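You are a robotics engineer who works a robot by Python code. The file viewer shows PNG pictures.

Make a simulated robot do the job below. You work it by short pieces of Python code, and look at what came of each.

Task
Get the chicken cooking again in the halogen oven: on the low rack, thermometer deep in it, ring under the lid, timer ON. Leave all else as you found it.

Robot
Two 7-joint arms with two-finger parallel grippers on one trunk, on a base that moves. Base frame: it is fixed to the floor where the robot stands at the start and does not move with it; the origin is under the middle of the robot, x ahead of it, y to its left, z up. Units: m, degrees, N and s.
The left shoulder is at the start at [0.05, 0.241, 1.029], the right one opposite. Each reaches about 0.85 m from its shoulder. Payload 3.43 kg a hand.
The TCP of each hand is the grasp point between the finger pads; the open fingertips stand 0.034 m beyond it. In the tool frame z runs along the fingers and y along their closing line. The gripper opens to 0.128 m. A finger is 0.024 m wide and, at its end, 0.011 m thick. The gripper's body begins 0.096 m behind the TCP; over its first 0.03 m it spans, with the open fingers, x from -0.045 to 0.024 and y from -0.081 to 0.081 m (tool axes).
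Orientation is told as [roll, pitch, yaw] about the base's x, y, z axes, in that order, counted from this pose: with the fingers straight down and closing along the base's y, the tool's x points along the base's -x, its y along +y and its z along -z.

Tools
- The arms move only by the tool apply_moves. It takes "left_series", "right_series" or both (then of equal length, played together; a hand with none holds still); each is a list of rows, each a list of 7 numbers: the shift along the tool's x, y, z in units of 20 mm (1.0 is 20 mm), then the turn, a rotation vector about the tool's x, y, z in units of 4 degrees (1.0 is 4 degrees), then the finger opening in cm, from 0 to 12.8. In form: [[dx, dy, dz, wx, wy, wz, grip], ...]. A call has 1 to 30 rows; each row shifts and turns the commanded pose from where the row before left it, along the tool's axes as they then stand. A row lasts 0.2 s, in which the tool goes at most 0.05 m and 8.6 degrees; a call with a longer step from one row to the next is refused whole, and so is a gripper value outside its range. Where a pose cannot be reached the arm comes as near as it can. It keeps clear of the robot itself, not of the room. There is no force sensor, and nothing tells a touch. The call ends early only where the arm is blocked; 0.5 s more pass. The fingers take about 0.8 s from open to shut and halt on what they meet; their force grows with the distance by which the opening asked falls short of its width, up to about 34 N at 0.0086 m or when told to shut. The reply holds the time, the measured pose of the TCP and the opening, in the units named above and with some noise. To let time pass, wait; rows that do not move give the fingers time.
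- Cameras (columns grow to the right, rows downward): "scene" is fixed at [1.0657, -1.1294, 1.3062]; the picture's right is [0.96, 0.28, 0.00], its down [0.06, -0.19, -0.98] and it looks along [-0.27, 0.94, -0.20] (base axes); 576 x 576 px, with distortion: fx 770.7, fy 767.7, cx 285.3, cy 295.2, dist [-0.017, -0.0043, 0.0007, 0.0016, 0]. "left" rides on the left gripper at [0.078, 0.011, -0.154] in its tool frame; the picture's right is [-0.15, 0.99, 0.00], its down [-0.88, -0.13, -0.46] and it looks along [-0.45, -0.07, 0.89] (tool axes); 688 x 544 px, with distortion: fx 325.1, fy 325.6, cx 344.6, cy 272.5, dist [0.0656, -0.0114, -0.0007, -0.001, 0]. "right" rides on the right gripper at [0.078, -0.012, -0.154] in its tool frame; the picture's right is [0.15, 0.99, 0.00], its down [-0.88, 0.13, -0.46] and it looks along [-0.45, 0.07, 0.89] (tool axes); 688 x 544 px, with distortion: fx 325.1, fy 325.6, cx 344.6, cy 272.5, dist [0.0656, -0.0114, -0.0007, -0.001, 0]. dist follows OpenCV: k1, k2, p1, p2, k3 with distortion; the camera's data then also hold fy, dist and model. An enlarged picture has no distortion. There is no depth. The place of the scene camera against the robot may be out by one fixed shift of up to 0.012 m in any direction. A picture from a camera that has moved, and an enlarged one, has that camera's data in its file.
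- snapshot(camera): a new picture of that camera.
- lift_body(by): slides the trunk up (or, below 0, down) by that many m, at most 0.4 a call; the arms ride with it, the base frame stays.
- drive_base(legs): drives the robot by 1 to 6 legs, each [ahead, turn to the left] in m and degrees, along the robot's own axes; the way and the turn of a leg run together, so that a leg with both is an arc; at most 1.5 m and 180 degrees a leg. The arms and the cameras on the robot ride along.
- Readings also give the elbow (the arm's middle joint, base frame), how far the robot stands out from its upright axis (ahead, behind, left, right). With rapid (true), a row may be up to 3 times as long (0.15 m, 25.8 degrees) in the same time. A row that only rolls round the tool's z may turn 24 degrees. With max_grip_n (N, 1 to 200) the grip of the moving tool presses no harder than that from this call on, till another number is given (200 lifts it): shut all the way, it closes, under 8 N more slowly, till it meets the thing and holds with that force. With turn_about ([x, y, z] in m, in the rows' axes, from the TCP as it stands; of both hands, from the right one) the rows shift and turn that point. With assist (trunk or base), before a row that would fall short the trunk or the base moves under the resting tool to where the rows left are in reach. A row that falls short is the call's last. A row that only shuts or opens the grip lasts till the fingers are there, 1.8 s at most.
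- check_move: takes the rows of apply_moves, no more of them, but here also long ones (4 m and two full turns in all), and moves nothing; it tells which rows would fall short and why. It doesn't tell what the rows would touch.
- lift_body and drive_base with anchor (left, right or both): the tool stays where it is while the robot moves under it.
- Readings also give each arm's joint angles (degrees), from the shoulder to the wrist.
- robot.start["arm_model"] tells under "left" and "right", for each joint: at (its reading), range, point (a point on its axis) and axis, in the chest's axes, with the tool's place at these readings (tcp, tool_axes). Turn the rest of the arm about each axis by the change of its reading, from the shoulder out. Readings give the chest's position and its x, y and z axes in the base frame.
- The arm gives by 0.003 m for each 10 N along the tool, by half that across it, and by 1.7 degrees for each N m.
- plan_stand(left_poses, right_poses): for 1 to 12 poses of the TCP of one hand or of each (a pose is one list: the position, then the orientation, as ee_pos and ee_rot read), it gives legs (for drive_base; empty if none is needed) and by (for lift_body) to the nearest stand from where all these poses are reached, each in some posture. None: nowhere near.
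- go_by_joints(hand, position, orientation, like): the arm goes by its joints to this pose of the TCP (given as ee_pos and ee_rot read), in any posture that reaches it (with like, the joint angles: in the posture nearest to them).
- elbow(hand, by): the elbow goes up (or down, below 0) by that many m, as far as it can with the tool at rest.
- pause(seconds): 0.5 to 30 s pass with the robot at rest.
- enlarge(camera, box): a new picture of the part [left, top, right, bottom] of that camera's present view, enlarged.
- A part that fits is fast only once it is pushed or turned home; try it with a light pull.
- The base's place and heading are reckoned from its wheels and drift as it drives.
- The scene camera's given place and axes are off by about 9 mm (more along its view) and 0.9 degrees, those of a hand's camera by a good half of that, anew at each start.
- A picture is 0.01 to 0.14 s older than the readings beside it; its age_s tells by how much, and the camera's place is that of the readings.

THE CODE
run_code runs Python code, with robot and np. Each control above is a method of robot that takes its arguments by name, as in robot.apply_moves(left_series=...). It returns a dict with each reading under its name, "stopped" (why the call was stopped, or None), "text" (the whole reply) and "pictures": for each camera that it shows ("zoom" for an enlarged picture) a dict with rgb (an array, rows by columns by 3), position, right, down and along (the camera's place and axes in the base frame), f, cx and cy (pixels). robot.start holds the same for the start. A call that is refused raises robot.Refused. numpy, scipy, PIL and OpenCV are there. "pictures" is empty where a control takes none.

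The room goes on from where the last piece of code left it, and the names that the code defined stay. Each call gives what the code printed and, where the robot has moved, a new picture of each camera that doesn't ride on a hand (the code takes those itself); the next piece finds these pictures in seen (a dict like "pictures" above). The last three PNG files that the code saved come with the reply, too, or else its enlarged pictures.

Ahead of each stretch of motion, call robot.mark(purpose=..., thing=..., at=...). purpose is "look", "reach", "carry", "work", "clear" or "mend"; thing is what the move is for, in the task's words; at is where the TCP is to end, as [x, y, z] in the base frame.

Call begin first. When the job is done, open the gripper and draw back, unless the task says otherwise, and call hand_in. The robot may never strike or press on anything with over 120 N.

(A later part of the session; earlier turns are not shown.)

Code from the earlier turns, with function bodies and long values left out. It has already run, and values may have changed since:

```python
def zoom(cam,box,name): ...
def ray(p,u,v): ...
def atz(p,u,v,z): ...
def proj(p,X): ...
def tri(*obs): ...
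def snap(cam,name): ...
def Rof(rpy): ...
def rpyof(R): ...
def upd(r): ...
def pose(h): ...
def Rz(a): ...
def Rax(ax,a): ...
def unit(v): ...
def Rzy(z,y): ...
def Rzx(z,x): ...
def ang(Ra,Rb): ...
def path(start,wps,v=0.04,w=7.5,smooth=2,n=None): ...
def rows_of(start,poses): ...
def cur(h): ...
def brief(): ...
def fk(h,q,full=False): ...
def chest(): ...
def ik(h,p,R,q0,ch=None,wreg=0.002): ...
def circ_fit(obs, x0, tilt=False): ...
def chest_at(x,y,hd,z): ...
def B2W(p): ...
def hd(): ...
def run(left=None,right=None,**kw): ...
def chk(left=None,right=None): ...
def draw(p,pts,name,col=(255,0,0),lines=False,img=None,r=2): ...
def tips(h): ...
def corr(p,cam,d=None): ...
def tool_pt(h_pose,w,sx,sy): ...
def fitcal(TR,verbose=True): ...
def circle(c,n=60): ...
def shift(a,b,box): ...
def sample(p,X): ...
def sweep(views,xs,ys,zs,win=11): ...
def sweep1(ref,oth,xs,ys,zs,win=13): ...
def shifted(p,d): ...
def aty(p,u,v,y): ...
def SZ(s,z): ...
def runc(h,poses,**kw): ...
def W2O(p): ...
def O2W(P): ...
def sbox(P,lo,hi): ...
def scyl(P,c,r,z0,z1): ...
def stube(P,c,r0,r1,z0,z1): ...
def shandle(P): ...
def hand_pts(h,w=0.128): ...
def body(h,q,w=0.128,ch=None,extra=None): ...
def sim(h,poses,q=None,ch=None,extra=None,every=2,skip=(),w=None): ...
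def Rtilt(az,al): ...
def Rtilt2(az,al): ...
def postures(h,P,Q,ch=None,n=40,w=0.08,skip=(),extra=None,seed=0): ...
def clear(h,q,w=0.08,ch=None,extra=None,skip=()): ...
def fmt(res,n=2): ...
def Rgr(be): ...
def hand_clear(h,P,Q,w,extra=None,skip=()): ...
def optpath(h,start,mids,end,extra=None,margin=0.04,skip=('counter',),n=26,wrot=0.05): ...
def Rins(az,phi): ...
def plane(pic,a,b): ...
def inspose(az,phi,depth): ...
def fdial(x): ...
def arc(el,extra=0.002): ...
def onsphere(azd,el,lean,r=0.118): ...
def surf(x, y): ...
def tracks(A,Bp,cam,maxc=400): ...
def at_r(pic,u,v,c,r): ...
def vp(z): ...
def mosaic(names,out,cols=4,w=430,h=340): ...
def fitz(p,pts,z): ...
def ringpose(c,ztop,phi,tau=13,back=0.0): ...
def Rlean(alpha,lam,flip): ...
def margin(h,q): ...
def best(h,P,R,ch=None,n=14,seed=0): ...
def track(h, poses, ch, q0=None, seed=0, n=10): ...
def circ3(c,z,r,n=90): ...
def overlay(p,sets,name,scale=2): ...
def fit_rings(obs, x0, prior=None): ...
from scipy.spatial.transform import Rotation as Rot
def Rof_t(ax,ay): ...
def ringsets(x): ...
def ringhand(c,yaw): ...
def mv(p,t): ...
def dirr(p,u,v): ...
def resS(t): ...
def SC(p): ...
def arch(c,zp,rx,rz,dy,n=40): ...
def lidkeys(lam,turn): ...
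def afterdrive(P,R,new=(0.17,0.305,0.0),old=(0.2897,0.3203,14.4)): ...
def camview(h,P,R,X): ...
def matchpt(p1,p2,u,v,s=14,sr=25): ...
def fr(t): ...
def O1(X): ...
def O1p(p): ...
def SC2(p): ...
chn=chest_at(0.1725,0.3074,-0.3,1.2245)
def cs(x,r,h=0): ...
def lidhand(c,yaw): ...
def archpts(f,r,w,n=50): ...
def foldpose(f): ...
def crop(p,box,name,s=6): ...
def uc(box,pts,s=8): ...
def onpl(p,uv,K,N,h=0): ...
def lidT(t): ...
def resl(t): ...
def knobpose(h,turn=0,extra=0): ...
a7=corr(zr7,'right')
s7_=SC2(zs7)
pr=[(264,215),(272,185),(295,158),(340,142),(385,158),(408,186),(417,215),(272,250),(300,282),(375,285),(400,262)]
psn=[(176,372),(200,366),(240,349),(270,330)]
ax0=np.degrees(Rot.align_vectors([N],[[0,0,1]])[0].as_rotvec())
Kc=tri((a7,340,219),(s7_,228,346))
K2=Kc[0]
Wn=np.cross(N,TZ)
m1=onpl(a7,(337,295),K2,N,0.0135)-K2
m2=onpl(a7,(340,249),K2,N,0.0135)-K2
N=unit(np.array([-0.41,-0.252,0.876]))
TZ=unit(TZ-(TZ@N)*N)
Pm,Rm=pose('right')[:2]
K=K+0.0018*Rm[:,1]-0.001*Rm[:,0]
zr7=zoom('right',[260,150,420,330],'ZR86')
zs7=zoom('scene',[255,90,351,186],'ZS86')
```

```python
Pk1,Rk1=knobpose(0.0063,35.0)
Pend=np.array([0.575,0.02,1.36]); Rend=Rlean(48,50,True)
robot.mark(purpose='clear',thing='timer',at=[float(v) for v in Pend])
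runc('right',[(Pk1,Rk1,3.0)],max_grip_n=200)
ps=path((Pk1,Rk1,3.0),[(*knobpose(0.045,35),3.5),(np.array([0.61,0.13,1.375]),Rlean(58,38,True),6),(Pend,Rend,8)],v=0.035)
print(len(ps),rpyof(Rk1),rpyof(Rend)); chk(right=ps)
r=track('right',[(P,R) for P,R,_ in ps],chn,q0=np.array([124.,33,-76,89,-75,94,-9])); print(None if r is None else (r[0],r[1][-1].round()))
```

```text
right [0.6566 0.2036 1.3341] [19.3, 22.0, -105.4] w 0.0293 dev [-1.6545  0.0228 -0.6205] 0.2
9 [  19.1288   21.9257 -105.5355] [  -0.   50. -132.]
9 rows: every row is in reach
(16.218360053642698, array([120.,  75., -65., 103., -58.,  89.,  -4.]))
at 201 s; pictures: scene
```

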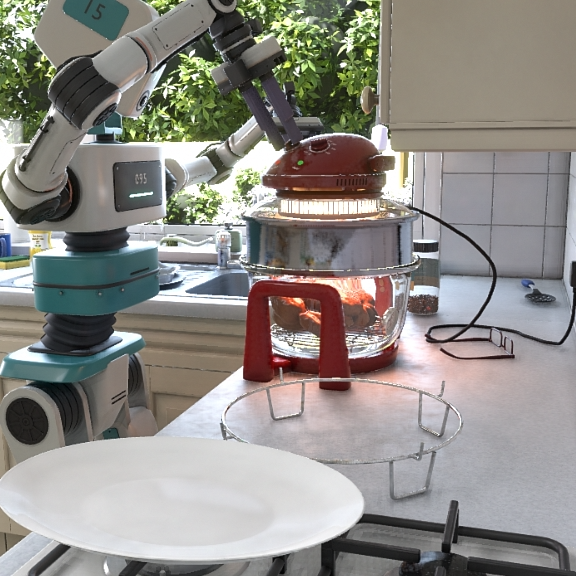

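```python
runc('right',ps); brief()
pR=snap('right','R87'); zs8=zoom('scene',[225,115,485,400],'ZS87'); zt=zoom('scene',[345,280,425,360],'ZS87t')
```

```text
right [0.573  0.02   1.3593] [-0.2, 50.1, -132.0] w 0.0829 dev [-2.   0.  -0.7] 0.2
left [0.6026, 0.5807, 1.2709] [0.1, 56.0, 126.0] w 0.0501 q [131.3, 85.8, -96.9, 112.8, -52.4, 67.4, -20.8] el [0.2628, 0.8602, 1.2505]
right [0.573, 0.02, 1.3593] [-0.2, 50.1, -132.0] w 0.0829 q [120.0, 75.6, -64.8, 103.1, -57.6, 89.3, -3.9] el [0.3006, -0.228, 1.276]
base [0.1725, 0.3074, -0.3] chest [0.1746, 0.3096, 1.2238] t 204.0 stopped None
at 204 s; pictures: scene, R87.png, ZS87.png, ZS87t.png
```

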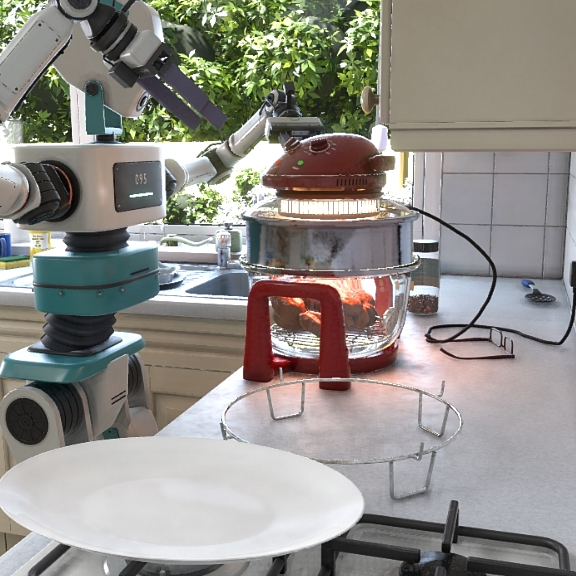

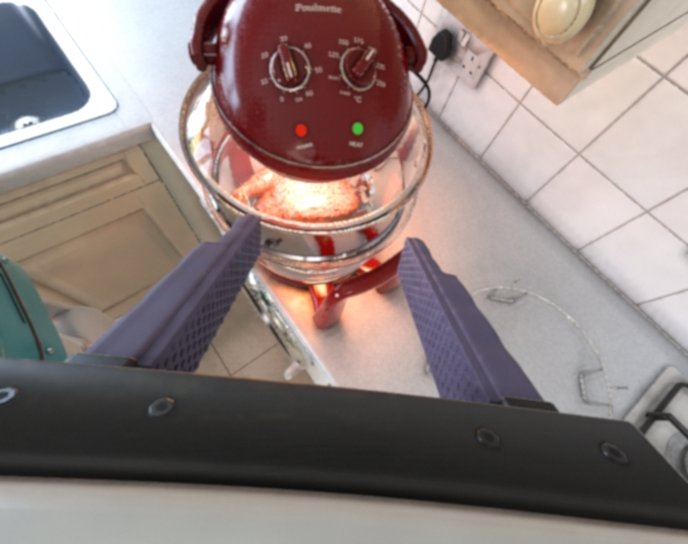

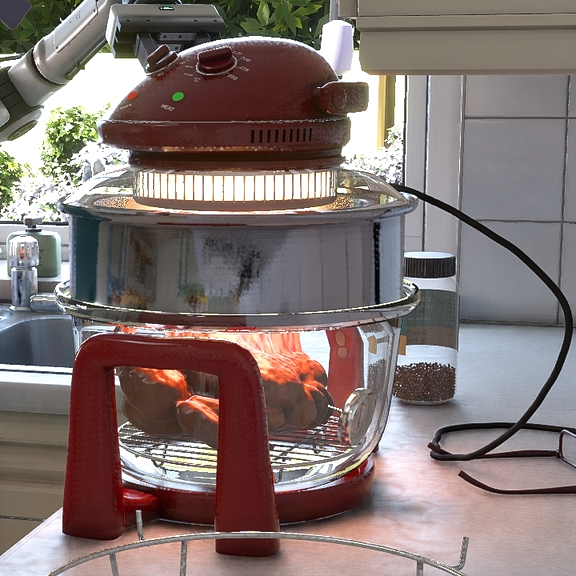

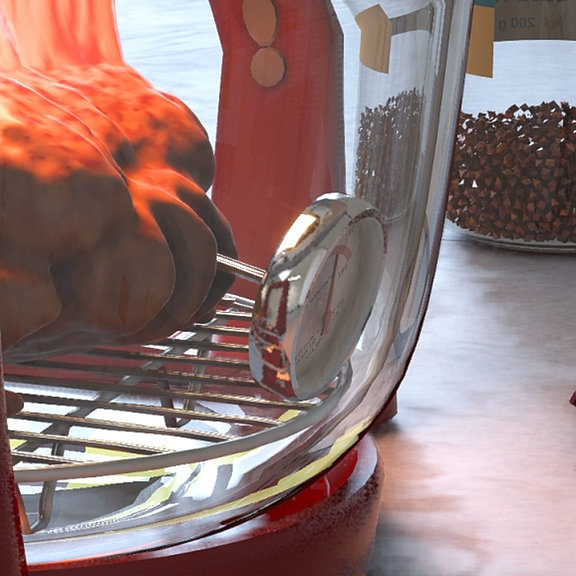

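```python
z1=zoom('right',[245,15,405,160],'Zf1'); z2=zoom('scene',[372,300,408,342],'Zf2'); z3=snap('left','Zf3')
```

```text
at 204 s; pictures: Zf1.png, Zf2.png, Zf3.png
```

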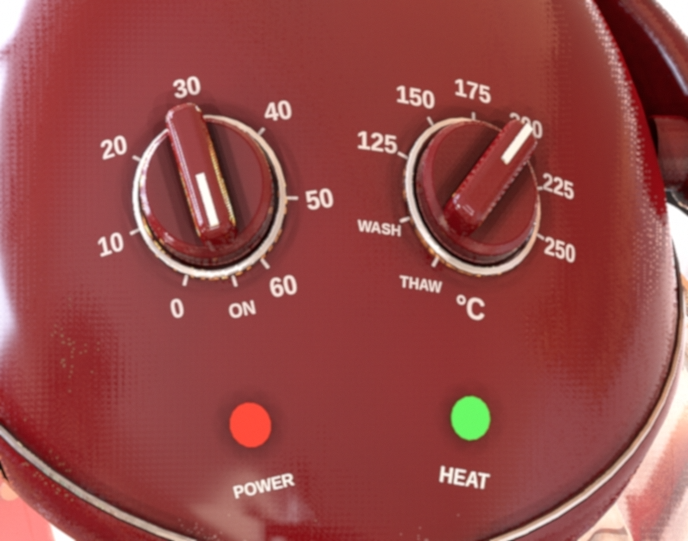

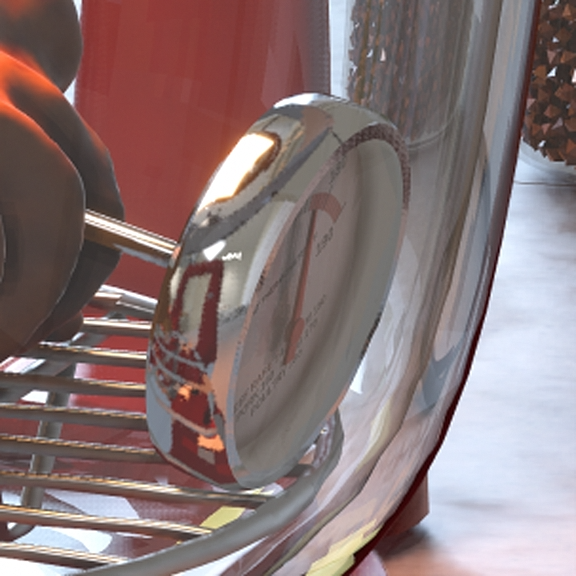

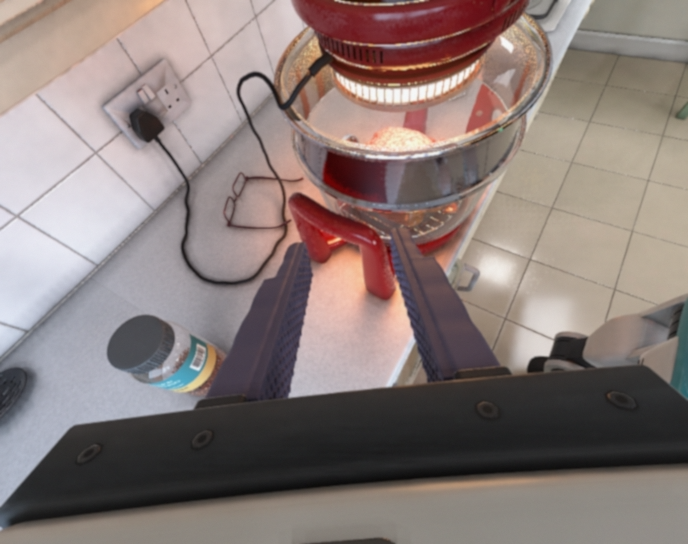

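Request:
hand_in()

```text
Handed in.
```

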